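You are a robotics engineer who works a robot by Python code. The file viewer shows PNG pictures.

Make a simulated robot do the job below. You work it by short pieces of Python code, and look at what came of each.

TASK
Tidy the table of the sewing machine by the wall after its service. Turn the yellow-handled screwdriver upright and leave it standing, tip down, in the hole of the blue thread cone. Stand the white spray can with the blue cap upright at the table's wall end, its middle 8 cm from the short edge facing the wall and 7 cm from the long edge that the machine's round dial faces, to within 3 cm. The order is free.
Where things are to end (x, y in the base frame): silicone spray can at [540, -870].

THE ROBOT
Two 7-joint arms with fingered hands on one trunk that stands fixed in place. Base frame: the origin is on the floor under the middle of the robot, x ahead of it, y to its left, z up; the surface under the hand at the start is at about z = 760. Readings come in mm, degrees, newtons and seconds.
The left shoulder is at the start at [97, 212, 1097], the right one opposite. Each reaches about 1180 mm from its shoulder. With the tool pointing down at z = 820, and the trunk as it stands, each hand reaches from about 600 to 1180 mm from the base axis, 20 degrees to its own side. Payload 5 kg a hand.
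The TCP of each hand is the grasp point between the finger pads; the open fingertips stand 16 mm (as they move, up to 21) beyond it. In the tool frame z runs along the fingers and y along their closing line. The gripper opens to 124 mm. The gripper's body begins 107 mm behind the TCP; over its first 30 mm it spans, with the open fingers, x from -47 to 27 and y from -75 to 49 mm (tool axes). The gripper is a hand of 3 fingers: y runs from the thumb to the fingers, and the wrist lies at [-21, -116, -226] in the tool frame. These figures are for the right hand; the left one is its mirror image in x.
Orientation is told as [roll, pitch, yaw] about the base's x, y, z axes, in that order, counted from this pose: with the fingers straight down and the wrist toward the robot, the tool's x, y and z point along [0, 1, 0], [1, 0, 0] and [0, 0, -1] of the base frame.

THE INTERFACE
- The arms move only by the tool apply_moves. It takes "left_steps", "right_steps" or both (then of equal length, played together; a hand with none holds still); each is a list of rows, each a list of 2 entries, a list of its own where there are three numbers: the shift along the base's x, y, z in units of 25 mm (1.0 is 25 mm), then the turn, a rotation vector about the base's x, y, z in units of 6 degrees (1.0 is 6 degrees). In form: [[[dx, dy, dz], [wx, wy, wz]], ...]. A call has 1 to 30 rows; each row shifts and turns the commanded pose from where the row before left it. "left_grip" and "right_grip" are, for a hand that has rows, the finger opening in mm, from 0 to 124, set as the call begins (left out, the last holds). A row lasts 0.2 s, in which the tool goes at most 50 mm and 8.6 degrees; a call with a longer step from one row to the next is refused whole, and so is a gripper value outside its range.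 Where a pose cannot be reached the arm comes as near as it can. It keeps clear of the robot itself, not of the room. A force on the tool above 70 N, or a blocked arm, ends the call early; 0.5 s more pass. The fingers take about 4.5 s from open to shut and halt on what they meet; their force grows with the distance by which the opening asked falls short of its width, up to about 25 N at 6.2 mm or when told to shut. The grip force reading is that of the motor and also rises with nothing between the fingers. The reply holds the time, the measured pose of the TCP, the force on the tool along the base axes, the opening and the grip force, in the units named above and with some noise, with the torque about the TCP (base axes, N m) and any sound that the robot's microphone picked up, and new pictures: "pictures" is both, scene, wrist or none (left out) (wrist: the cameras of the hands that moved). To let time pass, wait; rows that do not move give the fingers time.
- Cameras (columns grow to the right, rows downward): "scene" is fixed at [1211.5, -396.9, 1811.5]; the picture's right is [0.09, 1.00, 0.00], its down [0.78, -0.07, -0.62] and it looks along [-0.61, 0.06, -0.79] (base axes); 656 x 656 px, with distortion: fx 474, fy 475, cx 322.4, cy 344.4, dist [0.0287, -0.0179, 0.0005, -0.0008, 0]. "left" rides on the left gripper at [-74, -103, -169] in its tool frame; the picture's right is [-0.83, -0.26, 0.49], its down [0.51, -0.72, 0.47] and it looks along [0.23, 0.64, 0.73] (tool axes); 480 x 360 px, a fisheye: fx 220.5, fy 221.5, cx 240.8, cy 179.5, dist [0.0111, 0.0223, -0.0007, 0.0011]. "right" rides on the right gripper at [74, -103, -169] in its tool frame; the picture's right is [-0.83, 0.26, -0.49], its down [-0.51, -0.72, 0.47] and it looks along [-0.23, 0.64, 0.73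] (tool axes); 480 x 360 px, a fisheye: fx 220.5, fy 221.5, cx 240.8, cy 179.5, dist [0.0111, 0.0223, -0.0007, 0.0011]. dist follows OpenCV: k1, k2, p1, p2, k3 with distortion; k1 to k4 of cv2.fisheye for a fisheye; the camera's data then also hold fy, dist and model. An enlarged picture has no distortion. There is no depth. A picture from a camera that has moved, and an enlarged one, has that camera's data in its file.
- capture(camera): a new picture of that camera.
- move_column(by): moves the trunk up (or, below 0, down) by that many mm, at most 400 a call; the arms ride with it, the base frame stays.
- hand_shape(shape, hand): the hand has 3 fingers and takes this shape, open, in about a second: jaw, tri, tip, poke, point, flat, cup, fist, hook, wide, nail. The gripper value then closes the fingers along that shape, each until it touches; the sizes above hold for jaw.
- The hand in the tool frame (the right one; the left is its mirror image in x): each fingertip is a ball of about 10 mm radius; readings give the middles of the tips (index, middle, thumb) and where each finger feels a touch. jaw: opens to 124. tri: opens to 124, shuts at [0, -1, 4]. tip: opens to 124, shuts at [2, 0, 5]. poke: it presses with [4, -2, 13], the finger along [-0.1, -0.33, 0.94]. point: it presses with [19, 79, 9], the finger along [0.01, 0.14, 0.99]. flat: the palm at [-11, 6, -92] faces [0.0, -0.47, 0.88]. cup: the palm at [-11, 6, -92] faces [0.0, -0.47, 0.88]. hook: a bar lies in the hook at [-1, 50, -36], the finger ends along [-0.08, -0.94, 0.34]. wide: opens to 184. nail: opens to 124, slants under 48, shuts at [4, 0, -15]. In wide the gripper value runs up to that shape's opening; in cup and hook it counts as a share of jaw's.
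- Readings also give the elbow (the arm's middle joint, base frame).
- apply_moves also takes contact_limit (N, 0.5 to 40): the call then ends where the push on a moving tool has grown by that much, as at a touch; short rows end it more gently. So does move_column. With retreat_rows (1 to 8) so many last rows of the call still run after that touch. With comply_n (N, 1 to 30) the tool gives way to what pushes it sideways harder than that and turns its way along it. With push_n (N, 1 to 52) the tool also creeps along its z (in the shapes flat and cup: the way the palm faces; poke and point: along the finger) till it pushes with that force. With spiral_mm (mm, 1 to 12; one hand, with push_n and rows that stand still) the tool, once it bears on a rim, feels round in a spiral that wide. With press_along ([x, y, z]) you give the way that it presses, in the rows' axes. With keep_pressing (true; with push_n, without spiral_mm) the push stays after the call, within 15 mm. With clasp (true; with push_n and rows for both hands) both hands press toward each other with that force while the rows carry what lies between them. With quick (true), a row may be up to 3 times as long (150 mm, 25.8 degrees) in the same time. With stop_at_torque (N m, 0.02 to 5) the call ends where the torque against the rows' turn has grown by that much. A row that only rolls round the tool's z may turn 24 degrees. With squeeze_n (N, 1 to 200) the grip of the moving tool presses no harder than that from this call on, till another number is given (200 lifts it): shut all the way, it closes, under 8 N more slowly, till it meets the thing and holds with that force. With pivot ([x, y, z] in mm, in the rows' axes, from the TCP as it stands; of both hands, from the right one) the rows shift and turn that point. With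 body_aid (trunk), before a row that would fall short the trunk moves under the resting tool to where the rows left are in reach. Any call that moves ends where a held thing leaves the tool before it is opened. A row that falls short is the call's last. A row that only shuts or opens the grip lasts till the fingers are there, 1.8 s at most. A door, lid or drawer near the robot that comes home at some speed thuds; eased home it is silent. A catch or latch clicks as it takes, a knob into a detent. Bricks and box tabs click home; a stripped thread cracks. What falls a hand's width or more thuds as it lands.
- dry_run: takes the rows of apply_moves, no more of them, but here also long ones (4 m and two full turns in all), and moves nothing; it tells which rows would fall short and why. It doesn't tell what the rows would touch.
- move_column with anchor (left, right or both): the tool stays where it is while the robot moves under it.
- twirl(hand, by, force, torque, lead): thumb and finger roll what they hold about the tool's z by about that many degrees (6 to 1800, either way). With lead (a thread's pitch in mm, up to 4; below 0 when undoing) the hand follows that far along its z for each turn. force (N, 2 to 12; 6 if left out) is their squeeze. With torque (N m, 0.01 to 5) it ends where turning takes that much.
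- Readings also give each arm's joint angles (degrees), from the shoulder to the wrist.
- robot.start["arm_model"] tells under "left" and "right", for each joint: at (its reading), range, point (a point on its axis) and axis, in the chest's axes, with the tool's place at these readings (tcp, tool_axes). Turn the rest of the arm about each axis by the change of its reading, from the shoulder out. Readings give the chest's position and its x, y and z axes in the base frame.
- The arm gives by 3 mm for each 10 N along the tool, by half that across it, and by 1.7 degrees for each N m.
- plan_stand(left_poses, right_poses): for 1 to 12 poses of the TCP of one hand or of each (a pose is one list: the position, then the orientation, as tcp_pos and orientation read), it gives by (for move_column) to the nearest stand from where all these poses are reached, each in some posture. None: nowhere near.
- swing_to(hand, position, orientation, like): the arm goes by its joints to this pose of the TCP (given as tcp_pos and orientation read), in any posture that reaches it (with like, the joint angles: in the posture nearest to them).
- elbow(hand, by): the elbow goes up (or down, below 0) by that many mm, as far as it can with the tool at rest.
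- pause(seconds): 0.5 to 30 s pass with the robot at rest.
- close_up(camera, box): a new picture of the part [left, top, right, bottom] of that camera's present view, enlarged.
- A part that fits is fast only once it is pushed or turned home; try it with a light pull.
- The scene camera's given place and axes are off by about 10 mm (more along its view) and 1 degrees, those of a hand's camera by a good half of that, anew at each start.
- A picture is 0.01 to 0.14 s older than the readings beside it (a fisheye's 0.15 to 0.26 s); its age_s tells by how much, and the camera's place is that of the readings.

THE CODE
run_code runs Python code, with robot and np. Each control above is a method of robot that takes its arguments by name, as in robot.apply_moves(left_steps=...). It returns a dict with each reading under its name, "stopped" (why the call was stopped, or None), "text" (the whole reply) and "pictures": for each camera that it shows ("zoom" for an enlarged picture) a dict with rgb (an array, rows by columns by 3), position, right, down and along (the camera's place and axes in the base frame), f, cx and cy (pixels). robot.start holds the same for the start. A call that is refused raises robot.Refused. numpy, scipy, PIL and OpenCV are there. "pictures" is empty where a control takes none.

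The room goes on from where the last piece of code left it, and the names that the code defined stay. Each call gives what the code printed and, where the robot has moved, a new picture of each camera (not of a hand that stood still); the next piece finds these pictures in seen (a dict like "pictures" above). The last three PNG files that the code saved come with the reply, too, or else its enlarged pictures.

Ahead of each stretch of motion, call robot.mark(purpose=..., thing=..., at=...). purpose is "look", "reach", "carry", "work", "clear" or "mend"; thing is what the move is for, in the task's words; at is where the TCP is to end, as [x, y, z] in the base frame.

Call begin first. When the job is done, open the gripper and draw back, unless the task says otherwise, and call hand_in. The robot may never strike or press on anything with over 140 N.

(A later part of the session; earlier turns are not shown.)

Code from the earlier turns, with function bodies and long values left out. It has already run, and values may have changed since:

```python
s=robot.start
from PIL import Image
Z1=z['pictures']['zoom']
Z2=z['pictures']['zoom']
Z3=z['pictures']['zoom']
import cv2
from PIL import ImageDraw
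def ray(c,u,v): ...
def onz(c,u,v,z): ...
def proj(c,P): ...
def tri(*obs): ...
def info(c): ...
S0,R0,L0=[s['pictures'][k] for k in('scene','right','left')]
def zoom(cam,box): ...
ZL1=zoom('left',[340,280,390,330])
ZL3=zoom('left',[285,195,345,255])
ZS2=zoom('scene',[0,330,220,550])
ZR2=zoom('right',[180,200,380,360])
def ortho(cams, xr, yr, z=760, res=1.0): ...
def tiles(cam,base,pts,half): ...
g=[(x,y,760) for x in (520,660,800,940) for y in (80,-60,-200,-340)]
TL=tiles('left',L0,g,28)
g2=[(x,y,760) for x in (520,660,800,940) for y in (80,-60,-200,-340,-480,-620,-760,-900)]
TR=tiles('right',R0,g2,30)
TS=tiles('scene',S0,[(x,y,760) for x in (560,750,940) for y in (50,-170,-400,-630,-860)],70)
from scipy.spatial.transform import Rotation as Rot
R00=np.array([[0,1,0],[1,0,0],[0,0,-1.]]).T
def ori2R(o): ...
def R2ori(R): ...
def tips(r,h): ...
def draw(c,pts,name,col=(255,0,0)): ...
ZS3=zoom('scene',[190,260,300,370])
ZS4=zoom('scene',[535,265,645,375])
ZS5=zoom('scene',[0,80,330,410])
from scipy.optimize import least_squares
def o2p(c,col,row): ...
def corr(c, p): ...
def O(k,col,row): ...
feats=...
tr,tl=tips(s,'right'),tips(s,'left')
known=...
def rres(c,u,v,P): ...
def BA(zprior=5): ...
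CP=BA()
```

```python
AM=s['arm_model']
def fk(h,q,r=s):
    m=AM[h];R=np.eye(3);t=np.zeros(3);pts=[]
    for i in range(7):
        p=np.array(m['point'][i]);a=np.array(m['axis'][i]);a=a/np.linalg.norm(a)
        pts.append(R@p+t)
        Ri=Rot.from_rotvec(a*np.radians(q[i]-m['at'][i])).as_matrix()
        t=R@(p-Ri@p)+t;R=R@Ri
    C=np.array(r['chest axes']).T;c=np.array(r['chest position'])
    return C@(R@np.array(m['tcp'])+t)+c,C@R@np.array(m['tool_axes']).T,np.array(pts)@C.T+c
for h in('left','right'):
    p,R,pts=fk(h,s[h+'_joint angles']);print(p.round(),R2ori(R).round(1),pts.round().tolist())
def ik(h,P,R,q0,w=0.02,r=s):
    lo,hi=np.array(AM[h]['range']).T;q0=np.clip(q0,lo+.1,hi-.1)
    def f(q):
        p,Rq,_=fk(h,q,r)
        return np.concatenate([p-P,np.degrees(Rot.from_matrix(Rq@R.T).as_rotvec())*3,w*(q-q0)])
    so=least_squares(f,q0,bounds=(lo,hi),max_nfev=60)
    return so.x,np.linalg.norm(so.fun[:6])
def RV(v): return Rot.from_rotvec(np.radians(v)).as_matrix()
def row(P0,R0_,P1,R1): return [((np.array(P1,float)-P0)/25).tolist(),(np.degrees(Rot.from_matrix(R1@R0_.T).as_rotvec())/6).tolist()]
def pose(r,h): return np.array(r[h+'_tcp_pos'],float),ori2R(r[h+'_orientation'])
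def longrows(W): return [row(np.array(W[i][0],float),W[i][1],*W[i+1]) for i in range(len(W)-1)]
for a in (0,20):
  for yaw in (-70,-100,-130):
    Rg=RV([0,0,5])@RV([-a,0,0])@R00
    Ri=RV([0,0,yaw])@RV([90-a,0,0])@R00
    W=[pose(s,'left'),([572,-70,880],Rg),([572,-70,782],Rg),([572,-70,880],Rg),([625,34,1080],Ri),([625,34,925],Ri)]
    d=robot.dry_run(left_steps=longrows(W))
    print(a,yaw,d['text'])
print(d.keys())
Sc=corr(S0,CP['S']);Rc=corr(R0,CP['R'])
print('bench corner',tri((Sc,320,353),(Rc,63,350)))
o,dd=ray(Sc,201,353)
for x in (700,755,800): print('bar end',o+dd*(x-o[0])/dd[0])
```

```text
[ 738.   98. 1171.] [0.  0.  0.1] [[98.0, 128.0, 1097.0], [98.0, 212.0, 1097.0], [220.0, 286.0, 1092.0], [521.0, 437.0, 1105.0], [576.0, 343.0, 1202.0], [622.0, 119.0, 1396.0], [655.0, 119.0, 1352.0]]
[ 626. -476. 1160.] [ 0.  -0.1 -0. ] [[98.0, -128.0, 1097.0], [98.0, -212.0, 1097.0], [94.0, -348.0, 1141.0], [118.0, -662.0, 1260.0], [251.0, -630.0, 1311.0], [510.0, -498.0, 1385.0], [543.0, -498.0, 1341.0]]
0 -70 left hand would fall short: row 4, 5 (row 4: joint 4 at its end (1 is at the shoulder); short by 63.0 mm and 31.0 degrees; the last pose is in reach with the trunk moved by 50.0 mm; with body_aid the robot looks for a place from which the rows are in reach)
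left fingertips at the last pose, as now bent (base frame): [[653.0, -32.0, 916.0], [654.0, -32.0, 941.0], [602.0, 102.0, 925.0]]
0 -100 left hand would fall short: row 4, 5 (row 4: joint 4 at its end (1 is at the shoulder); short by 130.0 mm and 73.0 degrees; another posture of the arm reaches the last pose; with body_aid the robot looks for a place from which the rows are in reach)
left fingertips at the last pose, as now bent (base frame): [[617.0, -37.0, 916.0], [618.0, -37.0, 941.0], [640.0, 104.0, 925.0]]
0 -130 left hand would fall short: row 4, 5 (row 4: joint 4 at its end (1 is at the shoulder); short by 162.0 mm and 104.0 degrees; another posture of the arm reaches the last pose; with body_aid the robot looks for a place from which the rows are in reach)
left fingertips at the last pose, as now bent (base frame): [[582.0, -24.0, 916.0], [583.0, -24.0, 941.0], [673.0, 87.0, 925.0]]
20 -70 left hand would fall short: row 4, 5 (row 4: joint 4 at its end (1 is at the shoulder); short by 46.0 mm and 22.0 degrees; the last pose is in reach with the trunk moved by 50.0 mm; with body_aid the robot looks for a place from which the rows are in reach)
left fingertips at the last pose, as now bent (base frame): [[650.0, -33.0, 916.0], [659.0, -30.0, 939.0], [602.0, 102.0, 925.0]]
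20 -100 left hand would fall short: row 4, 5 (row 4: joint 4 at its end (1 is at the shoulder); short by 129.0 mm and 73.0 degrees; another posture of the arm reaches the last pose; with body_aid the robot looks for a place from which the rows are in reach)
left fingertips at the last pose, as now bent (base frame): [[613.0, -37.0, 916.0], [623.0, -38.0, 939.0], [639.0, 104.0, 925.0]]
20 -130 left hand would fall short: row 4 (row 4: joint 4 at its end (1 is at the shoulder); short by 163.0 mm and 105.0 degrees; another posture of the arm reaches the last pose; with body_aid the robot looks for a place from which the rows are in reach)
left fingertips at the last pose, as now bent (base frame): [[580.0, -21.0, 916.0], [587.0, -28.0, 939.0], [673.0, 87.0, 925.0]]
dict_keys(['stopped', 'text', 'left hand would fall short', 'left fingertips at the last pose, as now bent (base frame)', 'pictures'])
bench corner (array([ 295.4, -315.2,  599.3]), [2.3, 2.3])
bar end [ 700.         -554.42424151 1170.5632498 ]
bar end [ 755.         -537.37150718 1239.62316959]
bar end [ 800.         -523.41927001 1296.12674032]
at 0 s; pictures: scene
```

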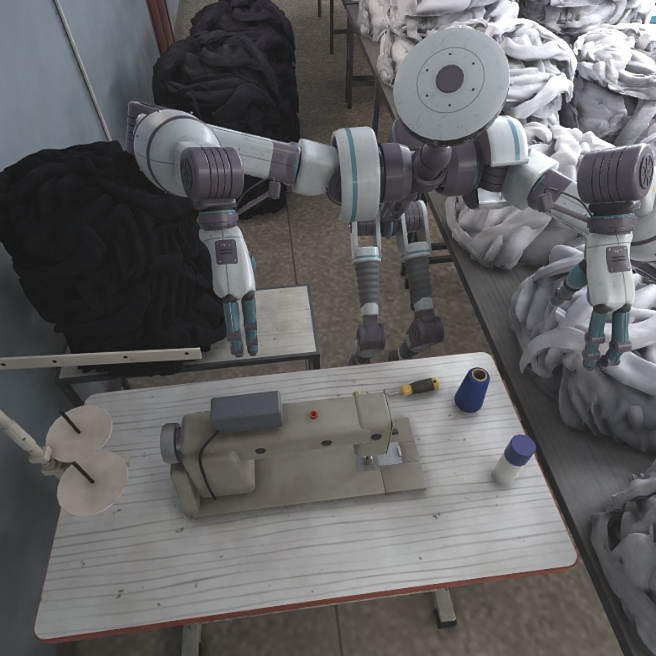

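```python
def interp(W,dmax=25,amax=5):
    out=[]
    for (P0,Ra),(P1,Rb) in zip(W[:-1],W[1:]):
        P0=np.array(P0,float);P1=np.array(P1,float);rv=Rot.from_matrix(Rb@Ra.T).as_rotvec()
        n=int(max(1,np.ceil(np.linalg.norm(P1-P0)/dmax),np.ceil(np.degrees(np.linalg.norm(rv))/amax)))
        out+=[(P0+(P1-P0)*k/n,Rot.from_rotvec(rv*k/n).as_matrix()@Ra,k==n) for k in range(1,n+1)]
    return out
def sim(h,W,r):
    q=np.array(r[h+'_joint angles'])
    for P,R,e in interp(W,50,10):
        q,err=ik(h,P,R,q,r=r)
        if e:
            pts=fk(h,q,r)[2];print('  ',P.round(),q.round(),'err',round(err,1),'elb',pts[3].round(),'wr',pts[5].round())
for a,yaw in ((0,0),(0,-25),(0,-45),(15,-25)):
    Rg=RV([0,0,5])@RV([-a,0,0])@R00
    Ri=RV([0,0,yaw])@RV([90-a,0,0])@R00
    W=[pose(s,'right'),([560,-100,1060],Rg),([572,-70,782],Rg),([572,-70,880],Rg),([625,34,1080],Ri),([625,34,925],Ri)]
    d=robot.dry_run(right_steps=longrows(W))
    print(a,yaw,d['text']);sim('right',W,s)
Image.new('RGB',(8,8)).save('n.png')
```

```text
0 0 right hand would fall short: row 5 (row 5: joint 1, 7 at its end (1 is at the shoulder); short by 148.0 mm and 1.0 degrees; another posture of the arm reaches the last pose; with body_aid the robot looks for a place from which the rows are in reach)
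right fingertips at the last pose, as now bent (base frame): [[696.0, 39.0, 934.0], [697.0, 39.0, 909.0], [553.0, 36.0, 925.0]]
   [ 560. -100. 1060.] [ 19. 144.  40. 137.  93. -49.  83.] err 0.0 elb [ 240. -477. 1470.] wr [ 447. -131. 1285.]
   [572. -70. 782.] [-25. 147.  43. 139.  42. -63. 117.] err 0.0 elb [ 471. -452. 1279.] wr [ 459. -101. 1007.]
   [572. -70. 880.] [-13. 144.  47. 141.  58. -60. 108.] err 0.0 elb [ 415. -470. 1348.] wr [ 459. -101. 1105.]
   [ 625.   34. 1080.] [-66. 120.  98. 136.   2. -22. 172.] err 2.0 elb [ 362. -609. 1047.] wr [ 510. -192. 1062.]
   [625.  34. 925.] [-66. 121.  83. 132.  -8. -20. 172.] err 35.1 elb [ 368. -604. 1037.] wr [ 516. -193.  961.]
0 -25 right hand would fall short: row 4, 5 (row 4: joint 4 at its end (1 is at the shoulder); short by 147.0 mm and 60.0 degrees; another posture of the arm reaches the last pose; with body_aid the robot looks for a place from which the rows are in reach)
right fingertips at the last pose, as now bent (base frame): [[691.0, 8.0, 934.0], [692.0, 9.0, 909.0], [560.0, 67.0, 925.0]]
   [ 560. -100. 1060.] [ 19. 144.  40. 137.  93. -49.  83.] err 0.0 elb [ 240. -477. 1470.] wr [ 447. -131. 1285.]
   [572. -70. 782.] [-25. 147.  43. 139.  42. -63. 117.] err 0.0 elb [ 471. -452. 1279.] wr [ 459. -101. 1007.]
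   [572. -70. 880.] [-13. 144.  47. 141.  58. -60. 108.] err 0.0 elb [ 415. -470. 1348.] wr [ 459. -101. 1105.]
   [ 625.   34. 1080.] [-66. 128.  97. 144.  -2. -61. 172.] err 14.4 elb [ 413. -568. 1037.] wr [ 441. -127. 1067.]
   [625.  34. 925.] [-66. 129.  79. 142. -13. -64. 172.] err 43.4 elb [ 417. -563. 1024.] wr [ 429. -124.  963.]
0 -45 right hand would fall short: row 4, 5 (row 4: joint 4 at its end (1 is at the shoulder); short by 189.0 mm and 82.0 degrees; another posture of the arm reaches the last pose; with body_aid the robot looks for a place from which the rows are in reach)
right fingertips at the last pose, as now bent (base frame): [[678.0, -13.0, 934.0], [679.0, -13.0, 909.0], [575.0, 87.0, 925.0]]
   [ 560. -100. 1060.] [ 19. 144.  40. 137.  93. -49.  83.] err 0.0 elb [ 240. -477. 1470.] wr [ 447. -131. 1285.]
   [572. -70. 782.] [-25. 147.  43. 139.  42. -63. 117.] err 0.0 elb [ 471. -452. 1279.] wr [ 459. -101. 1007.]
   [572. -70. 880.] [-13. 144.  47. 141.  58. -60. 108.] err 0.0 elb [ 415. -470. 1348.] wr [ 459. -101. 1105.]
   [ 625.   34. 1080.] [ -66.  146.   93.  144.  -11. -104.  172.] err 19.9 elb [ 506. -450. 1015.] wr [ 395.  -23. 1055.]
   [625.  34. 925.] [-66. 143.  74. 143. -19. -99. 172.] err 47.6 elb [ 489. -474. 1006.] wr [385. -48. 947.]
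15 -25 right hand would fall short: row 4, 5 (row 4: joint 4 at its end (1 is at the shoulder); short by 83.0 mm and 35.0 degrees; another posture of the arm reaches the last pose; with body_aid the robot looks for a place from which the rows are in reach)
right fingertips at the last pose, as now bent (base frame): [[692.0, 10.0, 932.0], [690.0, 5.0, 908.0], [560.0, 67.0, 924.0]]
   [ 560. -100. 1060.] [ 11. 147.  51. 136.  90. -67.  82.] err 0.0 elb [ 294. -449. 1465.] wr [ 441.  -73. 1283.]
   [572. -70. 782.] [-40. 147.  61. 137.  48. -88. 100.] err 0.0 elb [ 508. -446. 1181.] wr [ 453.  -43. 1005.]
   [572. -70. 880.] [-32. 144.  69. 139.  61. -89.  95.] err 0.0 elb [ 480. -463. 1241.] wr [ 453.  -43. 1103.]
   [ 625.   34. 1080.] [-40. 129.  79. 144.  17. -62. 172.] err 11.0 elb [ 416. -563. 1173.] wr [ 440. -123. 1123.]
   [625.  34. 925.] [-66. 129.  79. 142. -10. -66. 172.] err 0.8 elb [ 421. -559. 1023.] wr [ 426. -120.  964.]
at 0 s; pictures: scene, n.png
```

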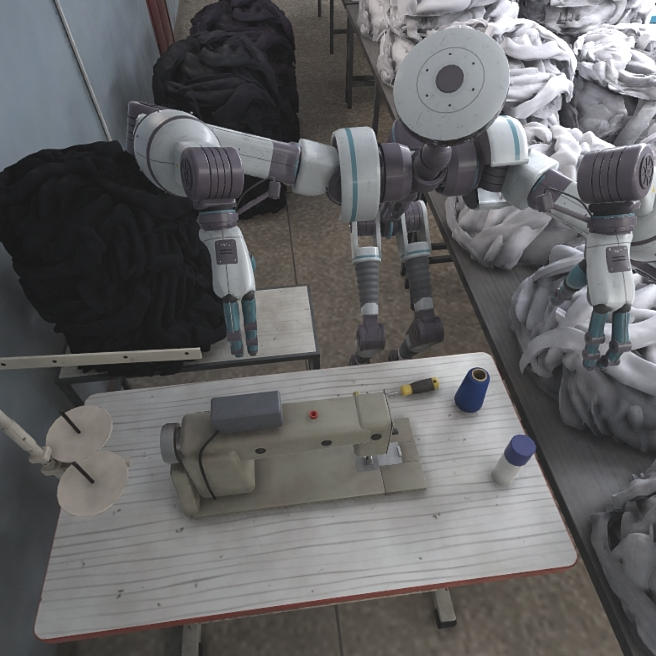

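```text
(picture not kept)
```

```python
def dr(h,W):
    d=robot.dry_run(**{h+'_steps':longrows(W)});return d['text'].split('\n')[0]
for h,opts in (('left',[(0,10),(0,-15),(0,-35),(0,-50),(15,-15),(15,-40)]),('right',[(0,20),(0,40),(15,0),(15,20)])):
  for a,yaw in opts:
    Rg=RV([0,0,5])@RV([-a,0,0])@R00
    Ri=RV([0,0,yaw])@RV([90-a,0,0])@R00
    W=[pose(s,h),([572,-70,950],Rg),([572,-70,782],Rg),([572,-70,880],Rg),([625,34,1070],Ri),([625,34,925],Ri)]
    print(h,a,yaw,dr(h,W));sim(h,W,s)
```

```text
left 0 10 left hand would fall short: row 4 (row 4: joint 1, 6 at its end (1 is at the shoulder); short by 28.0 mm and 11.0 degrees; another posture of the arm reaches the last pose; with body_aid the robot looks for a place from which the rows are in reach)
   [572. -70. 950.] [ 120.   22.  -74.  130.   58. -115.  100.] err 0.0 elb [ 553.  359. 1065.] wr [ 455.  -59. 1175.]
   [572. -70. 782.] [ 110.   24.  -88.  130.   40. -106.  103.] err 0.0 elb [531. 376. 974.] wr [ 455.  -59. 1007.]
   [572. -70. 880.] [ 116.   23.  -80.  131.   50. -111.  101.] err 0.0 elb [ 546.  367. 1026.] wr [ 455.  -59. 1105.]
   [ 625.   34. 1070.] [ 170.  -12. -134.  104.   90. -115.   57.] err 22.3 elb [ 446.   88. 1403.] wr [ 559. -206. 1091.]
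   [625.  34. 925.] [ 159.  -20. -142.  102.   92. -114.   71.] err 0.0 elb [ 483.   28. 1315.] wr [ 550. -208.  946.]
left 0 -15 left hand would fall short: row 4 (row 4: joint 1, 6 at its end (1 is at the shoulder); short by 10.0 mm and 4.0 degrees; another posture of the arm reaches the last pose; with body_aid the robot looks for a place from which the rows are in reach)
   [572. -70. 950.] [ 120.   22.  -74.  130.   58. -115.  100.] err 0.0 elb [ 553.  359. 1065.] wr [ 455.  -59. 1175.]
   [572. -70. 782.] [ 110.   24.  -88.  130.   40. -106.  103.] err 0.0 elb [531. 376. 974.] wr [ 455.  -59. 1007.]
   [572. -70. 880.] [ 116.   23.  -80.  131.   50. -111.  101.] err 0.0 elb [ 546.  367. 1026.] wr [ 455.  -59. 1105.]
   [ 625.   34. 1070.] [ 170.   -3. -126.  122.   68. -115.   57.] err 6.7 elb [ 452.  155. 1415.] wr [ 457. -152. 1095.]
   [625.  34. 925.] [ 158.  -14. -136.  119.   68. -115.   73.] err 0.0 elb [ 498.   75. 1323.] wr [ 455. -154.  946.]
left 0 -35 every row is in reach
   [572. -70. 950.] [ 120.   22.  -74.  130.   58. -115.  100.] err 0.0 elb [ 553.  359. 1065.] wr [ 455.  -59. 1175.]
   [572. -70. 782.] [ 110.   24.  -88.  130.   40. -106.  103.] err 0.0 elb [531. 376. 974.] wr [ 455.  -59. 1007.]
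   [572. -70. 880.] [ 116.   23.  -80.  131.   50. -111.  101.] err 0.0 elb [ 546.  367. 1026.] wr [ 455.  -59. 1105.]
   [ 625.   34. 1070.] [ 168.    5. -124.  134.   47. -114.   53.] err 0.0 elb [ 464.  221. 1406.] wr [ 401.  -84. 1091.]
   [625.  34. 925.] [ 158.   -9. -137.  131.   47. -115.   71.] err 0.0 elb [ 508.  117. 1326.] wr [401. -84. 946.]
left 0 -50 every row is in reach
   [572. -70. 950.] [ 120.   22.  -74.  130.   58. -115.  100.] err 0.0 elb [ 553.  359. 1065.] wr [ 455.  -59. 1175.]
   [572. -70. 782.] [ 110.   24.  -88.  130.   40. -106.  103.] err 0.0 elb [531. 376. 974.] wr [ 455.  -59. 1007.]
   [572. -70. 880.] [ 116.   23.  -80.  131.   50. -111.  101.] err 0.0 elb [ 546.  367. 1026.] wr [ 455.  -59. 1105.]
   [ 625.   34. 1070.] [ 166.   13. -124.  143.   29. -108.   46.] err 0.0 elb [ 470.  294. 1388.] wr [ 378.  -22. 1091.]
   [625.  34. 925.] [ 156.   -1. -140.  138.   25. -115.   64.] err 0.0 elb [ 525.  179. 1313.] wr [378. -22. 946.]
left 15 -15 every row is in reach
   [572. -70. 950.] [ 102.   23.  -58.  135.   46. -115.   95.] err 0.0 elb [520. 373. 936.] wr [ 4.500e+02 -1.000e+00  1.162e+03]
   [572. -70. 782.] [  90.   30.  -71.  134.   27. -100.   94.] err 0.0 elb [456. 419. 853.] wr [450.  -1. 994.]
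   [572. -70. 880.] [  97.   26.  -63.  136.   38. -109.   94.] err 0.0 elb [495. 394. 898.] wr [ 4.500e+02 -1.000e+00  1.092e+03]
   [ 625.   34. 1070.] [ 166.    5. -117.  122.   68. -115.   59.] err 0.0 elb [ 471.  225. 1398.] wr [ 458. -141. 1149.]
   [625.  34. 925.] [ 155.   -1. -127.  122.   64. -115.   73.] err 0.0 elb [ 525.  171. 1312.] wr [ 458. -141. 1004.]
left 15 -40 every row is in reach
   [572. -70. 950.] [ 102.   23.  -58.  135.   46. -115.   95.] err 0.0 elb [520. 373. 936.] wr [ 4.500e+02 -1.000e+00  1.162e+03]
   [572. -70. 782.] [  90.   30.  -71.  134.   27. -100.   94.] err 0.0 elb [456. 419. 853.] wr [450.  -1. 994.]
   [572. -70. 880.] [  97.   26.  -63.  136.   38. -109.   94.] err 0.0 elb [495. 394. 898.] wr [ 4.500e+02 -1.000e+00  1.092e+03]
   [ 625.   34. 1070.] [ 155.   20. -106.  137.   41. -113.   41.] err 0.0 elb [ 505.  343. 1314.] wr [ 400.  -54. 1149.]
   [625.  34. 925.] [ 147.   12. -122.  136.   31. -115.   55.] err 0.0 elb [ 547.  284. 1249.] wr [ 400.  -54. 1004.]
right 0 20 right hand would fall short: row 5 (row 5: joint 1, 5 at its end (1 is at the shoulder); short by 135.0 mm and 1.0 degrees; another posture of the arm reaches the last pose; with body_aid the robot looks for a place from which the rows are in reach)
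   [572. -70. 950.] [  1. 147.  43. 140.  71. -52. 103.] err 0.0 elb [ 352. -452. 1425.] wr [ 459. -101. 1175.]
   [572. -70. 782.] [-25. 147.  43. 139.  42. -63. 117.] err 0.0 elb [ 471. -452. 1279.] wr [ 459. -101. 1007.]
   [572. -70. 880.] [-13. 144.  47. 141.  58. -60. 108.] err 0.0 elb [ 415. -470. 1348.] wr [ 459. -101. 1105.]
   [ 625.   34. 1070.] [-66. 121.  97. 124. 164.  -8.  10.] err 0.7 elb [ 373. -602. 1045.] wr [ 593. -217. 1050.]
   [625.  34. 925.] [-66. 123.  85. 121. 164.  -7.   1.] err 30.3 elb [ 379. -596. 1035.] wr [ 592. -216.  953.]
right 0 40 right hand would fall short: row 4, 5 (row 4: joint 1, 5 at its end (1 is at the shoulder); short by 5.0 mm and 3.0 degrees; another posture of the arm reaches the last pose; with body_aid the robot looks for a place from which the rows are in reach)
   [572. -70. 950.] [  1. 147.  43. 140.  71. -52. 103.] err 0.0 elb [ 352. -452. 1425.] wr [ 459. -101. 1175.]
   [572. -70. 782.] [-25. 147.  43. 139.  42. -63. 117.] err 0.0 elb [ 471. -452. 1279.] wr [ 459. -101. 1007.]
   [572. -70. 880.] [-13. 144.  47. 141.  58. -60. 108.] err 0.0 elb [ 415. -470. 1348.] wr [ 459. -101. 1105.]
   [ 625.   34. 1070.] [-66. 128. 100. 111. 164. -35.  10.] err 8.3 elb [ 415. -567. 1038.] wr [ 680. -213. 1062.]
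   [625.  34. 925.] [-66. 129.  87. 108. 164. -35.  -1.] err 31.4 elb [ 419. -562. 1029.] wr [ 681. -212.  954.]
right 15 0 every row is in reach
   [572. -70. 950.] [-14. 147.  61. 138.  73. -79.  94.] err 0.0 elb [ 427. -446. 1355.] wr [ 453.  -43. 1173.]
   [572. -70. 782.] [-40. 147.  61. 137.  48. -88. 100.] err 0.0 elb [ 508. -446. 1181.] wr [ 453.  -43. 1005.]
   [572. -70. 880.] [-32. 144.  69. 139.  61. -89.  95.] err 0.0 elb [ 480. -463. 1241.] wr [ 453.  -43. 1103.]
   [ 625.   34. 1070.] [-62. 120. 100. 136.  36. -29. 137.] err 0.0 elb [ 368. -607. 1069.] wr [ 509. -189. 1108.]
   [625.  34. 925.] [-66. 121.  83. 133.  -5. -24. 164.] err 0.0 elb [ 369. -603. 1036.] wr [ 509. -189.  963.]
right 15 20 every row is in reach
   [572. -70. 950.] [-14. 147.  61. 138.  73. -79.  94.] err 0.0 elb [ 427. -446. 1355.] wr [ 453.  -43. 1173.]
   [572. -70. 782.] [-40. 147.  61. 137.  48. -88. 100.] err 0.0 elb [ 508. -446. 1181.] wr [ 453.  -43. 1005.]
   [572. -70. 880.] [-32. 144.  69. 139.  61. -89.  95.] err 0.0 elb [ 480. -463. 1241.] wr [ 453.  -43. 1103.]
   [ 625.   34. 1070.] [-60. 121.  98. 124. 111. -18.  59.] err 0.0 elb [ 377. -601. 1074.] wr [ 593. -215. 1108.]
   [625.  34. 925.] [-66. 122.  86. 122. 140.  -7.  17.] err 0.1 elb [ 379. -596. 1036.] wr [ 593. -215.  963.]
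at 0 s; pictures: scene
```

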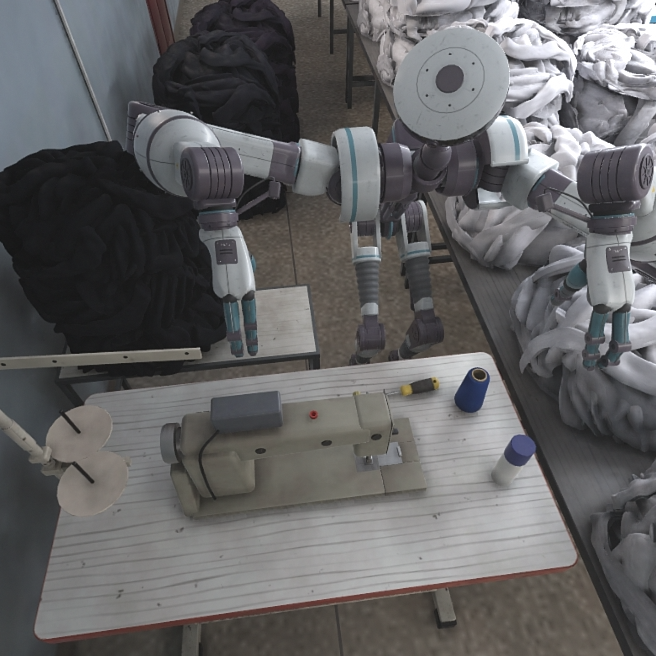

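```python
def view(cams,target,fov=50,n=700):
    c0=cams[0];al=np.array(target,float)-c0['position'];al/=np.linalg.norm(al)
    ri=np.cross(al,[0,0,1.]) if abs(al[2])<.97 else np.cross(al,[1.,0,0]);ri/=np.linalg.norm(ri);dn=np.cross(al,ri)
    f=n/2/np.tan(np.radians(fov/2));U,V=np.meshgrid(np.arange(n),np.arange(n))
    P=c0['position']+100*(al+ri*((U.ravel()-n/2)/f)[:,None]+dn*((V.ravel()-n/2)/f)[:,None])
    out=np.zeros((n,n,3),np.uint8);best=np.zeros((n,n))
    for c in cams:
        uv=proj(c,P).reshape(n,n,2).astype(np.float32);h,w=c['rgb'].shape[:2]
        ok=(((P-c['position'])@c['along']).reshape(n,n)>0)&(uv[...,0]>=0)&(uv[...,0]<w-1)&(uv[...,1]>=0)&(uv[...,1]<h-1)&((best<c['f'])|(best==0))
        im=cv2.remap(c['rgb'],uv[...,0],uv[...,1],cv2.INTER_CUBIC);out[ok]=im[ok];best[ok]=c['f']
    return dict(rgb=out,position=c0['position'],right=ri,down=dn,along=al,f=f,cx=n/2,cy=n/2)
def save(c,n): Image.fromarray(c['rgb']).save(n)
gp=[(x,y,z) for x in (500,750,1000) for y in (300,550) for z in (800,1050)]
VR=view([corr(c,CP['R']) for c in [R0,Z3]+tiles('right',R0,gp,35)],[650,420,950],55);save(VR,'a.png')
VS=view([corr(c,CP['S']) for c in [S0,zoom('scene',[430,130,656,356]),zoom('scene',[470,300,656,486])]],[550,420,950],40);save(VS,'b.png')
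VL=view([corr(c,CP['L']) for c in [L0]+tiles('left',L0,gp,35)],[600,420,950],90);save(VL,'c.png')
```

```text
at 0 s; pictures: a.png, b.png, c.png
```

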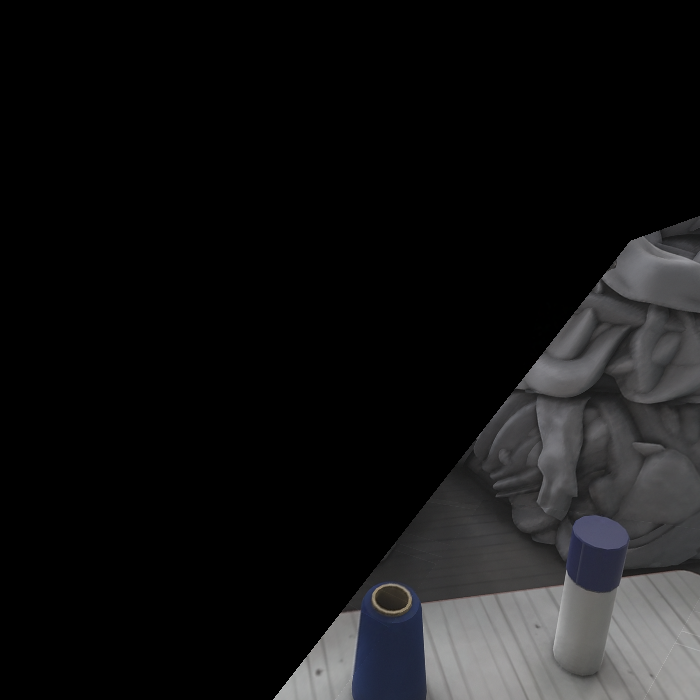

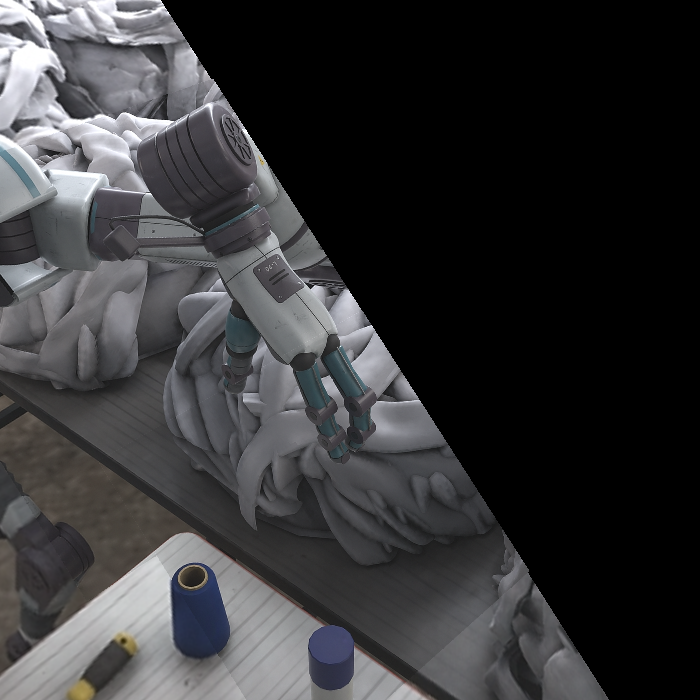

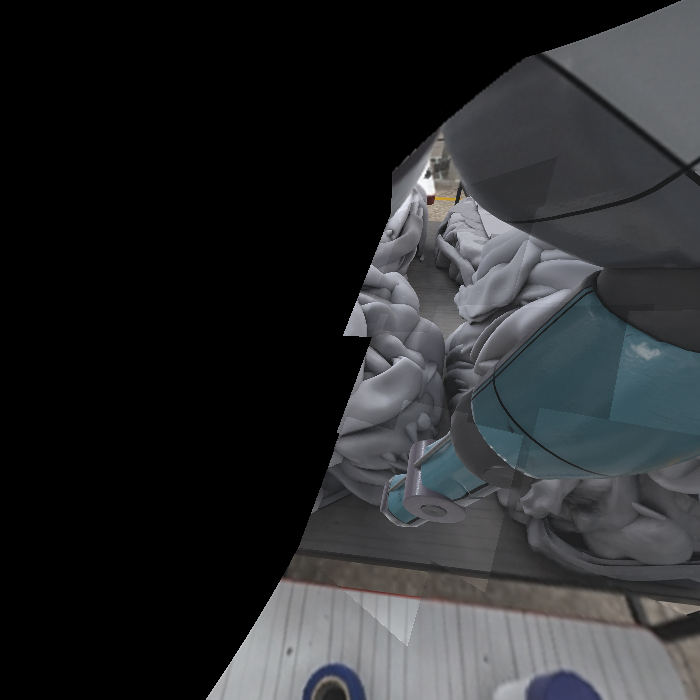

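```python
ZLa=zoom('left',[120,280,330,360]);ZLb=zoom('left',[200,260,400,360]);ZLc=zoom('left',[60,240,420,360])
VL=view([corr(c,CP['L']) for c in [Z2,ZLa,ZLb,ZLc]],[450,400,850],70);save(VL,'c.png')
Z2c=corr(Z2,CP['L'])
print(tri((Z2c,88,251),(VS,255,530)),tri((Z2c,25,385),(VS,255,400)))
print('long table corner',tri((corr(L0,CP['L']),234,146),(Rc,123,51)))
```

```text
(array([531.2, 225. , 724.4]), [0.4, 0.4]) (array([472. , 302.6, 892.4]), [0.8, 0.8])
long table corner (array([1419.8,  218.5,  675.5]), [3.5, 3.5])
at 0 s; pictures: c.png
```

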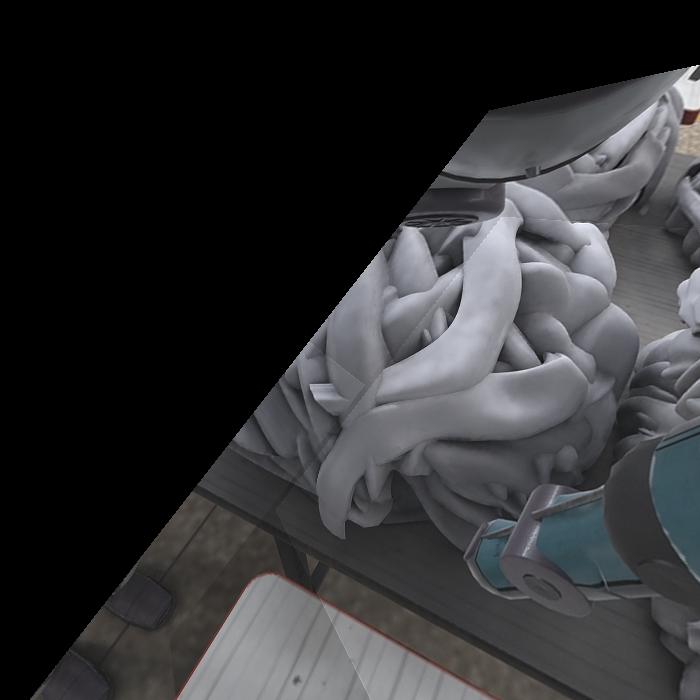

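```python
def fake(dz):
    th=np.radians(35.6*(1-dz/277));r=dict(s)
    r['chest position']=[81.6*(1-dz/277),0,1108.2+dz];r['chest axes']=[[np.cos(th),0,-np.sin(th)],[0,1,0],[np.sin(th),0,np.cos(th)]];return r
def fake2(dz):
    r=dict(s);r['chest position']=[81.6,0,1108.2+dz];return r
def erange(h,P,R,q0,r):
    lo,hi=np.array(AM[h]['range']).T;q,err=ik(h,P,R,q0,r=r);out=[]
    for zt in (1700,500):
        def f(q):
            p,Rq,pts=fk(h,q,r)
            return np.concatenate([p-P,np.degrees(Rot.from_matrix(Rq@R.T).as_rotvec())*5,[0.02*(pts[3][2]-zt)]])
        so=least_squares(f,np.clip(q,lo+.01,hi-.01),bounds=(lo,hi),max_nfev=150);out.append((fk(h,so.x,r)[2][3].round().tolist(),so.x.round().tolist()))
    return round(err,1),fk(h,q,r)[2][3].round().tolist(),out
for nm,r in (('0',s),('150',fake(150)),('150b',fake2(150)),('220',fake(220))):
    for a in (0,10):
        Rg=RV([0,0,5])@RV([-a,0,0])@R00
        print(nm,a,erange('left',np.array([572,-70,782]),Rg,np.array(s['left_joint angles']),r))
```

```text
0 0 (np.float64(0.0), [492.0, 360.0, 868.0], [([455.0, 133.0, 1407.0], [170.0, -7.0, -142.0, 130.0, 59.0, -48.0, 149.0]), ([489.0, 359.0, 862.0], [93.0, 22.0, -73.0, 130.0, 28.0, -115.0, 88.0])])
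0 10 (np.float64(0.0), [461.0, 393.0, 842.0], [([458.0, 153.0, 1408.0], [170.0, -5.0, -146.0, 133.0, 43.0, -45.0, 165.0]), ([231.0, 124.0, 644.0], [48.0, -8.0, -32.0, 133.0, -17.0, -112.0, 30.0])])
150 0 (np.float64(0.0), [422.0, 383.0, 994.0], [([509.0, 146.0, 1397.0], [128.0, -6.0, -147.0, 117.0, 45.0, -56.0, 150.0]), ([139.0, 156.0, 783.0], [23.0, -4.0, -34.0, 117.0, -22.0, -94.0, 31.0])])
150 10 (np.float64(0.0), [388.0, 418.0, 974.0], [([519.0, 201.0, 1378.0], [125.0, 1.0, -147.0, 120.0, 32.0, -56.0, 158.0]), ([121.0, 174.0, 779.0], [20.0, -2.0, -30.0, 120.0, -14.0, -89.0, 35.0])])
150b 0 (np.float64(0.0), [437.0, 381.0, 953.0], [([543.0, 122.0, 1402.0], [149.0, -8.0, -147.0, 122.0, 45.0, -58.0, 156.0]), ([155.0, 168.0, 772.0], [39.0, -3.0, -37.0, 122.0, -24.0, -97.0, 33.0])])
150b 10 (np.float64(0.0), [399.0, 415.0, 933.0], [([558.0, 184.0, 1379.0], [145.0, -1.0, -147.0, 125.0, 31.0, -60.0, 163.0]), ([135.0, 187.0, 769.0], [37.0, -1.0, -33.0, 125.0, -15.0, -91.0, 36.0])])
220 0 (np.float64(0.0), [395.0, 378.0, 1053.0], [([511.0, 169.0, 1384.0], [108.0, -3.0, -147.0, 109.0, 40.0, -58.0, 146.0]), ([106.0, 167.0, 853.0], [12.0, -3.0, -33.0, 109.0, -22.0, -85.0, 34.0])])
220 10 (np.float64(0.0), [361.0, 412.0, 1035.0], [([514.0, 217.0, 1370.0], [106.0, 3.0, -147.0, 112.0, 27.0, -56.0, 155.0]), ([88.0, 183.0, 850.0], [10.0, -1.0, -29.0, 112.0, -13.0, -79.0, 36.0])])
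at 0 s; pictures: none, as the robot has not moved
```

```python
def with_elbow(h,r,z):
    P,R=pose(r,h);lo,hi=np.array(AM[h]['range']).T
    def f(q):
        p,Rq,pts=fk(h,q,r)
        return np.concatenate([p-P,np.degrees(Rot.from_matrix(Rq@R.T).as_rotvec())*5,[0.2*(pts[3][2]-z)]])
    so=least_squares(f,np.clip(r[h+'_joint angles'],lo+.1,hi-.1),bounds=(lo,hi));r2=dict(r);r2[h+'_joint angles']=so.x;print(so.x.round(),fk(h,so.x,r)[2][3].round());return r2
Rg=RV([0,0,5])@R00;Ri=RV([0,0,-40])@RV([85,0,0])@R00
for z in (1280,1350):
    r2=with_elbow('left',s,z)
    sim('left',[pose(s,'left'),([572,-70,900],Rg),([572,-70,785],Rg),([572,-70,880],Rg),([625,34,1070],Ri),([625,34,925],Ri),([625,34,1060],Ri),([700,330,1170],R00)],r2)
for y0,y1 in ((20,-40),(0,-20),(0,-50)):
    Ra=RV([0,0,y0])@R00;Rb=RV([0,0,y1])@R00
    W=[pose(s,'right'),([825,52,1000],Ra),([825,52,860],Ra),([825,52,1020],Ra),([570,-250,1020],R00),([540,-870,980],Rb),([540,-870,860],Rb)]
    print(y0,y1);sim('right',W,s)
```

```text
[154.  42. -88. 106.  83. -88.  65.] [ 432.  503. 1280.]
   [572. -70. 900.] [140.  23. -99. 131.  64. -93. 113.] err 0.0 elb [ 537.  369. 1207.] wr [ 455.  -59. 1125.]
   [572. -70. 785.] [ 132.   21. -108.  130.   51.  -90.  118.] err 0.0 elb [ 554.  354. 1136.] wr [ 455.  -59. 1010.]
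   [572. -70. 880.] [ 139.   23. -101.  131.   62.  -93.  114.] err 0.0 elb [ 541.  367. 1194.] wr [ 455.  -59. 1105.]
   [ 625.   34. 1070.] [ 170.    9. -123.  137.   45. -107.   53.] err 0.0 elb [ 453.  253. 1417.] wr [ 393.  -62. 1111.]
   [625.  34. 925.] [ 155.   -0. -134.  134.   37. -115.   66.] err 0.0 elb [ 526.  183. 1310.] wr [393. -62. 966.]
   [ 625.   34. 1060.] [ 169.    8. -123.  137.   45. -108.   54.] err 0.0 elb [ 460.  249. 1409.] wr [ 393.  -62. 1101.]
   [ 700.  330. 1170.] [ 169.   65. -104.  110.   89.  -81.   44.] err 0.0 elb [ 273.  631. 1249.] wr [ 584.  351. 1395.]
[ 168.   40. -106.  106.   91.  -77.   65.] [ 391.  495. 1350.]
   [572. -70. 900.] [ 155.   20. -112.  131.   69.  -79.  119.] err 0.0 elb [ 508.  341. 1310.] wr [ 455.  -59. 1125.]
   [572. -70. 785.] [ 145.   16. -120.  130.   55.  -79.  127.] err 0.0 elb [ 546.  312. 1236.] wr [ 455.  -59. 1010.]
   [572. -70. 880.] [ 153.   19. -113.  131.   67.  -79.  121.] err 0.0 elb [ 516.  336. 1296.] wr [ 455.  -59. 1105.]
   [ 625.   34. 1070.] [ 170.    9. -123.  137.   45. -107.   53.] err 0.0 elb [ 453.  253. 1417.] wr [ 393.  -62. 1111.]
   [625.  34. 925.] [ 155.   -0. -134.  134.   37. -115.   66.] err 0.0 elb [ 526.  183. 1310.] wr [393. -62. 966.]
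   [ 625.   34. 1060.] [ 169.    8. -123.  137.   45. -108.   54.] err 0.0 elb [ 460.  249. 1409.] wr [ 393.  -62. 1101.]
   [ 700.  330. 1170.] [ 169.   65. -104.  110.   89.  -81.   44.] err 0.0 elb [ 273.  631. 1249.] wr [ 584.  351. 1395.]
20 -40
   [ 825.   52. 1000.] [-44. 147.  90. 101.  70. -63.  54.] err 25.2 elb [ 512. -442. 1174.] wr [ 708.  -46. 1211.]
   [825.  52. 860.] [-56. 147.  90. 102.  57. -60.  57.] err 22.4 elb [ 519. -442. 1082.] wr [ 710.  -43. 1075.]
   [ 825.   52. 1020.] [-42. 147.  90. 100.  72. -64.  54.] err 26.3 elb [ 509. -442. 1187.] wr [ 707.  -48. 1230.]
   [ 570. -250. 1020.] [-33. 107.  92. 139.  77. -85.  66.] err 0.0 elb [ 259. -659. 1159.] wr [ 454. -271. 1245.]
   [ 540. -870.  980.] [-36.  77.  89.  91.  69. -75.  27.] err 0.0 elb [  33. -687. 1075.] wr [ 438. -812. 1205.]
   [ 540. -870.  860.] [-40.  75.  78.  92.  68. -60.  32.] err 0.0 elb [  14. -683. 1067.] wr [ 438. -812. 1085.]
0 -20
   [ 825.   52. 1000.] [-44. 147.  90. 104.  63. -71.  75.] err 41.3 elb [ 512. -442. 1174.] wr [ 686.  -36. 1207.]
   [825.  52. 860.] [-57. 147.  90. 105.  51. -69.  78.] err 38.9 elb [ 518. -442. 1079.] wr [ 690.  -33. 1072.]
   [ 825.   52. 1020.] [-42. 147.  90. 104.  65. -71.  75.] err 42.3 elb [ 509. -442. 1187.] wr [ 685.  -38. 1226.]
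   [ 570. -250. 1020.] [-34. 107.  93. 139.  77. -85.  66.] err 0.0 elb [ 259. -659. 1158.] wr [ 454. -271. 1245.]
   [ 540. -870.  980.] [-36.  78.  90.  85.  83. -71.   2.] err 0.0 elb [  34. -687. 1074.] wr [ 424. -850. 1205.]
   [ 540. -870.  860.] [-39.  75.  78.  87.  84. -56.   3.] err 0.0 elb [  14. -683. 1066.] wr [ 424. -850. 1085.]
0 -50
   [ 825.   52. 1000.] [-44. 147.  90. 104.  63. -71.  75.] err 41.3 elb [ 512. -442. 1174.] wr [ 686.  -36. 1207.]
   [825.  52. 860.] [-57. 147.  90. 105.  51. -69.  78.] err 38.9 elb [ 518. -442. 1079.] wr [ 690.  -33. 1072.]
   [ 825.   52. 1020.] [-42. 147.  90. 104.  65. -71.  75.] err 42.3 elb [ 509. -442. 1187.] wr [ 685.  -38. 1226.]
   [ 570. -250. 1020.] [-34. 107.  93. 139.  77. -85.  66.] err 0.0 elb [ 259. -659. 1158.] wr [ 454. -271. 1245.]
   [ 540. -870.  980.] [-37.  78.  90.  92.  64. -78.  39.] err 0.0 elb [  39. -688. 1078.] wr [ 449. -795. 1205.]
   [ 540. -870.  860.] [-42.  76.  79.  94.  62. -64.  46.] err 0.0 elb [  20. -685. 1072.] wr [ 449. -795. 1085.]
at 0 s; pictures: none, as the robot has not moved
```

```python
for y0,c,y1 in ((45,0,0),(60,0,0),(80,0,0),(30,15,0),(50,15,0)):
    Ra=RV([0,0,y0])@RV([c,0,0])@R00;Rb=RV([0,0,y1])@RV([c,0,0])@R00;Rm=RV([0,0,(y0+y1)/2])@RV([c,0,0])@R00
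    W=[pose(s,'right'),([825,52,1020],Ra),([825,52,865],Ra),([825,52,1020],Ra),([570,-250,1020],Rm),([540,-870,980],Rb),([540,-870,865],Rb)]
    print(y0,c,y1,dr('right',W));sim('right',W,s)
    print(erange('right',np.array([825,52,865]),Ra,np.array([-50,140,90,100,57,-60,57.]),s))
print(erange('right',np.array([540,-870,865]),R00,np.array([-40,75,78,92,68,-60,32.]),s))
```

```text
45 0 0 right hand would fall short: row 1, 2, 3 (row 1: joint 2 at its end (1 is at the shoulder); short by 37.0 mm and 3.0 degrees; another posture of the arm reaches the last pose; with body_aid the robot looks for a place from which the rows are in reach)
   [ 825.   52. 1020.] [-42. 147.  90.  95.  88. -56.  21.] err 17.4 elb [ 510. -442. 1184.] wr [ 743.  -69. 1234.]
   [825.  52. 865.] [-56. 147.  90.  96.  75. -51.  24.] err 12.7 elb [ 519. -442. 1088.] wr [ 748.  -63. 1083.]
   [ 825.   52. 1020.] [-42. 147.  90.  95.  88. -56.  21.] err 17.4 elb [ 510. -442. 1184.] wr [ 743.  -69. 1234.]
   [ 570. -250. 1020.] [-32. 103.  90. 136.  86. -72.  39.] err 0.0 elb [ 227. -671. 1149.] wr [ 471. -314. 1245.]
   [ 540. -870.  980.] [-33.  80.  88.  78.  97. -74. -24.] err 0.0 elb [  52. -689. 1076.] wr [ 424. -891. 1205.]
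   [ 540. -870.  865.] [-36.  77.  76.  79. 101. -60. -27.] err 0.0 elb [  32. -686. 1066.] wr [ 424. -891. 1090.]
(np.float64(12.7), [519.0, -442.0, 1088.0], [([519.0, -442.0, 1095.0], [-55.0, 147.0, 89.0, 97.0, 76.0, -52.0, 24.0]), ([519.0, -442.0, 1085.0], [-56.0, 147.0, 91.0, 97.0, 75.0, -53.0, 23.0])])
60 0 0 right hand would fall short: row 1, 2, 3 (row 1: joint 2 at its end (1 is at the shoulder); short by 39.0 mm and 4.0 degrees; another posture of the arm reaches the last pose; with body_aid the robot looks for a place from which the rows are in reach)
   [ 825.   52. 1020.] [-43. 147.  90.  92. 100. -54.  -0.] err 19.5 elb [ 510. -442. 1181.] wr [ 766.  -84. 1233.]
   [825.  52. 865.] [-56. 147.  90.  93.  88. -49.   1.] err 14.5 elb [ 519. -442. 1088.] wr [ 771.  -78. 1083.]
   [ 825.   52. 1020.] [-43. 147.  90.  92. 100. -54.  -0.] err 19.5 elb [ 510. -442. 1181.] wr [ 766.  -84. 1233.]
   [ 570. -250. 1020.] [-31. 102.  87. 134.  91. -68.  29.] err 0.0 elb [ 221. -672. 1149.] wr [ 480. -326. 1245.]
   [ 540. -870.  980.] [-31.  80.  86.  78.  96. -74. -24.] err 0.0 elb [  53. -689. 1074.] wr [ 424. -891. 1205.]
   [ 540. -870.  865.] [-34.  77.  75.  79. 100. -60. -27.] err 0.0 elb [  33. -686. 1063.] wr [ 424. -891. 1090.]
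(np.float64(14.5), [519.0, -442.0, 1088.0], [([519.0, -442.0, 1094.0], [-55.0, 147.0, 89.0, 93.0, 89.0, -50.0, 0.0]), ([519.0, -442.0, 1086.0], [-56.0, 147.0, 91.0, 93.0, 88.0, -51.0, 0.0])])
80 0 0 right hand would fall short: row 1, 2, 3 (row 1: joint 2 at its end (1 is at the shoulder); short by 53.0 mm and 8.0 degrees; another posture of the arm reaches the last pose; with body_aid the robot looks for a place from which the rows are in reach)
   [ 825.   52. 1020.] [-44. 147.  90.  88. 115. -55. -28.] err 30.3 elb [ 511. -442. 1175.] wr [ 791. -103. 1228.]
   [825.  52. 865.] [-56. 147.  90.  89. 105. -49. -29.] err 25.5 elb [ 519. -442. 1086.] wr [ 796.  -97. 1079.]
   [ 825.   52. 1020.] [-44. 147.  90.  88. 115. -55. -28.] err 30.3 elb [ 511. -442. 1175.] wr [ 791. -103. 1228.]
   [ 570. -250. 1020.] [-28. 102.  83. 132.  97. -65.  16.] err 0.0 elb [ 217. -673. 1152.] wr [ 495. -341. 1245.]
   [ 540. -870.  980.] [-27.  80.  84.  78.  95. -75. -23.] err 0.0 elb [  54. -689. 1070.] wr [ 424. -891. 1205.]
   [ 540. -870.  865.] [-31.  77.  73.  79.  99. -61. -27.] err 0.0 elb [  33. -686. 1056.] wr [ 424. -891. 1090.]
(np.float64(25.5), [519.0, -442.0, 1086.0], [([519.0, -442.0, 1091.0], [-55.0, 147.0, 90.0, 89.0, 106.0, -52.0, -30.0]), ([519.0, -442.0, 1087.0], [-56.0, 147.0, 90.0, 89.0, 106.0, -52.0, -29.0])])
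30 15 0 right hand would fall short: row 1, 2, 3 (row 1: joint 2 at its end (1 is at the shoulder); short by 13.0 mm and 1.0 degrees; another posture of the arm reaches the last pose; with body_aid the robot looks for a place from which the rows are in reach)
   [ 825.   52. 1020.] [-43. 147.  90.  93.  91. -56.  37.] err 4.1 elb [ 511. -442. 1180.] wr [ 760.  -80. 1229.]
   [825.  52. 865.] [-54. 147.  87.  94.  80. -49.  40.] err 0.0 elb [ 519. -442. 1097.] wr [ 764.  -74. 1077.]
   [ 825.   52. 1020.] [-43. 147.  90.  93.  91. -56.  37.] err 4.1 elb [ 511. -442. 1179.] wr [ 760.  -80. 1229.]
   [ 570. -250. 1020.] [-36.  98.  91. 134.  92. -65.  45.] err 0.0 elb [ 195. -681. 1130.] wr [ 479. -356. 1232.]
   [ 540. -870.  980.] [-36.  83.  88.  66. 111. -79. -26.] err 0.0 elb [  79. -691. 1089.] wr [ 424. -949. 1192.]
   [ 540. -870.  865.] [-40.  81.  76.  67. 120. -66. -33.] err 0.0 elb [  65. -690. 1079.] wr [ 424. -949. 1077.]
(np.float64(0.0), [518.0, -442.0, 1068.0], [([518.0, -442.0, 1123.0], [-50.0, 147.0, 82.0, 94.0, 82.0, -45.0, 41.0]), ([516.0, -442.0, 1046.0], [-62.0, 147.0, 98.0, 94.0, 75.0, -56.0, 38.0])])
50 15 0 right hand would fall short: row 1, 2, 3 (row 1: joint 2 at its end (1 is at the shoulder); short by 30.0 mm and 3.0 degrees; another posture of the arm reaches the last pose; with body_aid the robot looks for a place from which the rows are in reach)
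   [ 825.   52. 1020.] [-44. 147.  90.  87. 108. -54.   8.] err 14.6 elb [ 512. -442. 1172.] wr [ 794. -104. 1223.]
   [825.  52. 865.] [-56. 147.  90.  88.  99. -48.   7.] err 10.2 elb [ 519. -442. 1082.] wr [ 799.  -99. 1072.]
   [ 825.   52. 1020.] [-44. 147.  90.  87. 108. -54.   8.] err 14.6 elb [ 512. -442. 1172.] wr [ 794. -104. 1223.]
   [ 570. -250. 1020.] [-33.  98.  88. 130. 100. -63.  31.] err 0.0 elb [ 197. -680. 1133.] wr [ 498. -371. 1232.]
   [ 540. -870.  980.] [-33.  83.  86.  66. 111. -79. -26.] err 0.0 elb [  80. -691. 1087.] wr [ 424. -949. 1192.]
   [ 540. -870.  865.] [-37.  81.  75.  67. 119. -66. -33.] err 0.0 elb [  65. -690. 1076.] wr [ 424. -949. 1077.]
(np.float64(10.2), [519.0, -442.0, 1082.0], [([519.0, -442.0, 1089.0], [-55.0, 147.0, 89.0, 88.0, 100.0, -48.0, 6.0]), ([518.0, -442.0, 1078.0], [-57.0, 147.0, 91.0, 88.0, 99.0, -50.0, 7.0])])
(np.float64(0.0), [33.0, -686.0, 1057.0], [([32.0, -687.0, 1115.0], [-66.0, 78.0, 97.0, 79.0, 110.0, -53.0, -29.0]), ([270.0, -570.0, 827.0], [64.0, 45.0, 52.0, 79.0, 35.0, -109.0, -46.0])])
at 0 s; pictures: scene
```

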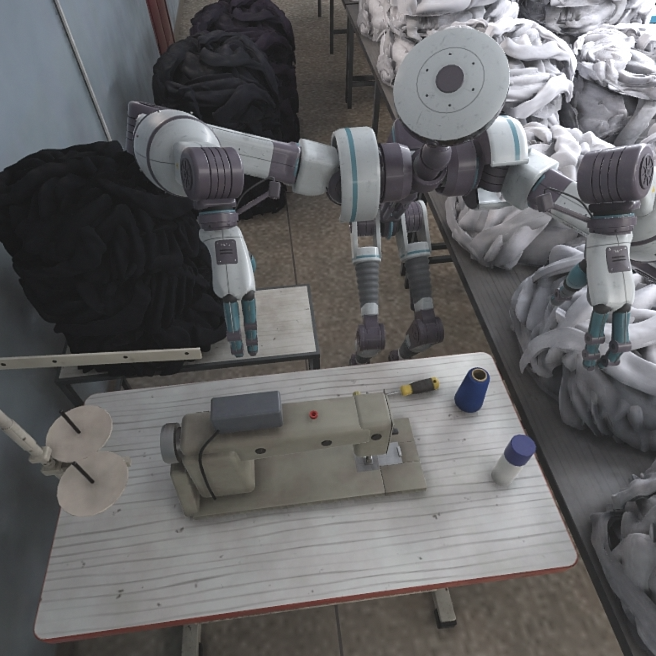

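```python
def ik_elb(h,P,R,q0,z,r=s):
    lo,hi=np.array(AM[h]['range']).T
    def f(q):
        p,Rq,pts=fk(h,q,r)
        return np.concatenate([p-P,np.degrees(Rot.from_matrix(Rq@R.T).as_rotvec())*5,[0.2*(pts[3][2]-z)]])
    so=least_squares(f,np.clip(q0,lo+.1,hi-.1),bounds=(lo,hi));return so.x,np.linalg.norm(so.fun)
def jpath(h,qa,qb,r=s):
    for t in np.linspace(0,1,9):
        q=np.array(qa)*(1-t)+np.array(qb)*t;p,R,pts=fk(h,q,r);print('  ',p.round(),R2ori(R).round(),'elb',pts[3].round(),'wr',pts[5].round())
Rg=RV([0,0,5])@R00
qL,e=ik_elb('left',np.array([572,-70,930]),Rg,np.array([145,22,-100,131,64,-90,113.]),1270);print(qL.round(),e)
jpath('left',s['left_joint angles'],qL)
Ra=RV([0,0,20])@R00
qR,e=ik_elb('right',np.array([825,52,1020]),Ra,np.array([145,22,-100,100,64,-70,60.]),1300);print(qR.round(),e)
jpath('right',s['right_joint angles'],qR)
r2=dict(s);r2['right_joint angles']=qR;Rb=RV([0,0,-30])@R00
sim('right',[([825,52,1020],Ra),([825,52,865],Ra),([825,52,1020],Ra),([570,-250,1020],R00),([540,-870,980],Rb),([540,-870,865],Rb)],r2)
```

```text
[ 149.   23. -103.  130.   70.  -88.  114.] 5.251022636713312e-13
   [ 738.   98. 1171.] [0. 0. 0.] elb [ 521.  437. 1105.] wr [ 622.  119. 1396.]
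   [ 724.   48. 1157.] [-0. -2. -0.] elb [ 525.  427. 1126.] wr [ 600.   70. 1378.]
   [ 706.    5. 1136.] [-0. -4. -0.] elb [ 528.  417. 1146.] wr [ 577.   29. 1354.]
   [ 686.  -30. 1110.] [-0. -5. -1.] elb [ 530.  407. 1167.] wr [ 553.   -6. 1326.]
   [ 664.  -57. 1079.] [-1. -5. -1.] elb [ 530.  398. 1187.] wr [ 531.  -32. 1294.]
   [ 641.  -75. 1044.] [-1. -4. -0.] elb [ 529.  389. 1208.] wr [ 509.  -51. 1260.]
   [ 618.  -83. 1006.] [-1. -3.  1.] elb [ 527.  380. 1229.] wr [ 489.  -61. 1224.]
   [595. -82. 968.] [-0. -2.  2.] elb [ 523.  372. 1249.] wr [ 471.  -64. 1189.]
   [572. -70. 930.] [-0.  0.  5.] elb [ 518.  364. 1270.] wr [ 455.  -59. 1155.]
[ 154.   25. -111.   95.   86.  -56.   55.] 3.6961978220637e-13
   [ 626. -476. 1160.] [ 0. -0. -0.] elb [ 118. -662. 1260.] wr [ 510. -498. 1385.]
   [ 637. -513. 1103.] [13. -0. -6.] elb [ 110. -685. 1172.] wr [ 513. -571. 1317.]
   [ 672. -491. 1043.] [24.  1. -7.] elb [ 143. -689. 1091.] wr [ 547. -588. 1242.]
   [ 723. -415. 1001.] [32.  3. -4.] elb [ 211. -674. 1036.] wr [ 608. -546. 1186.]
   [ 771. -301.  986.] [36.  4.  3.] elb [ 298. -641. 1018.] wr [ 673. -456. 1163.]
   [ 799. -173.  990.] [34.  4. 10.] elb [ 385. -592. 1042.] wr [ 722. -334. 1171.]
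   [808. -58. 999.] [27.  3. 16.] elb [ 456. -531. 1105.] wr [ 742. -205. 1196.]
   [ 810.   22. 1006.] [16.  3. 20.] elb [ 496. -460. 1196.] wr [ 738.  -90. 1223.]
   [ 825.   52. 1020.] [-0.  0. 20.] elb [ 497. -384. 1300.] wr [ 724.   -8. 1245.]
   [825.  52. 865.] [ 145.   24. -116.   98.   70.  -49.   66.] err 0.0 elb [ 527. -379. 1230.] wr [ 724.   -8. 1090.]
   [ 825.   52. 1020.] [ 154.   25. -110.   95.   85.  -56.   55.] err 0.0 elb [ 498. -385. 1297.] wr [ 724.   -8. 1245.]
   [ 570. -250. 1020.] [ 170.   72. -114.  139.   79.  -77.   68.] err 0.0 elb [ 237. -656. 1212.] wr [ 454. -271. 1245.]
   [ 540. -870.  980.] [ 170.  104. -109.   88.   70.  -78.   13.] err 0.0 elb [  48. -685. 1032.] wr [ 429. -831. 1205.]
   [ 540. -870.  865.] [ 167.  108. -118.   90.   69.  -66.   15.] err 0.0 elb [  22. -677. 1006.] wr [ 429. -831. 1090.]
at 0 s; pictures: none, as the robot has not moved
```

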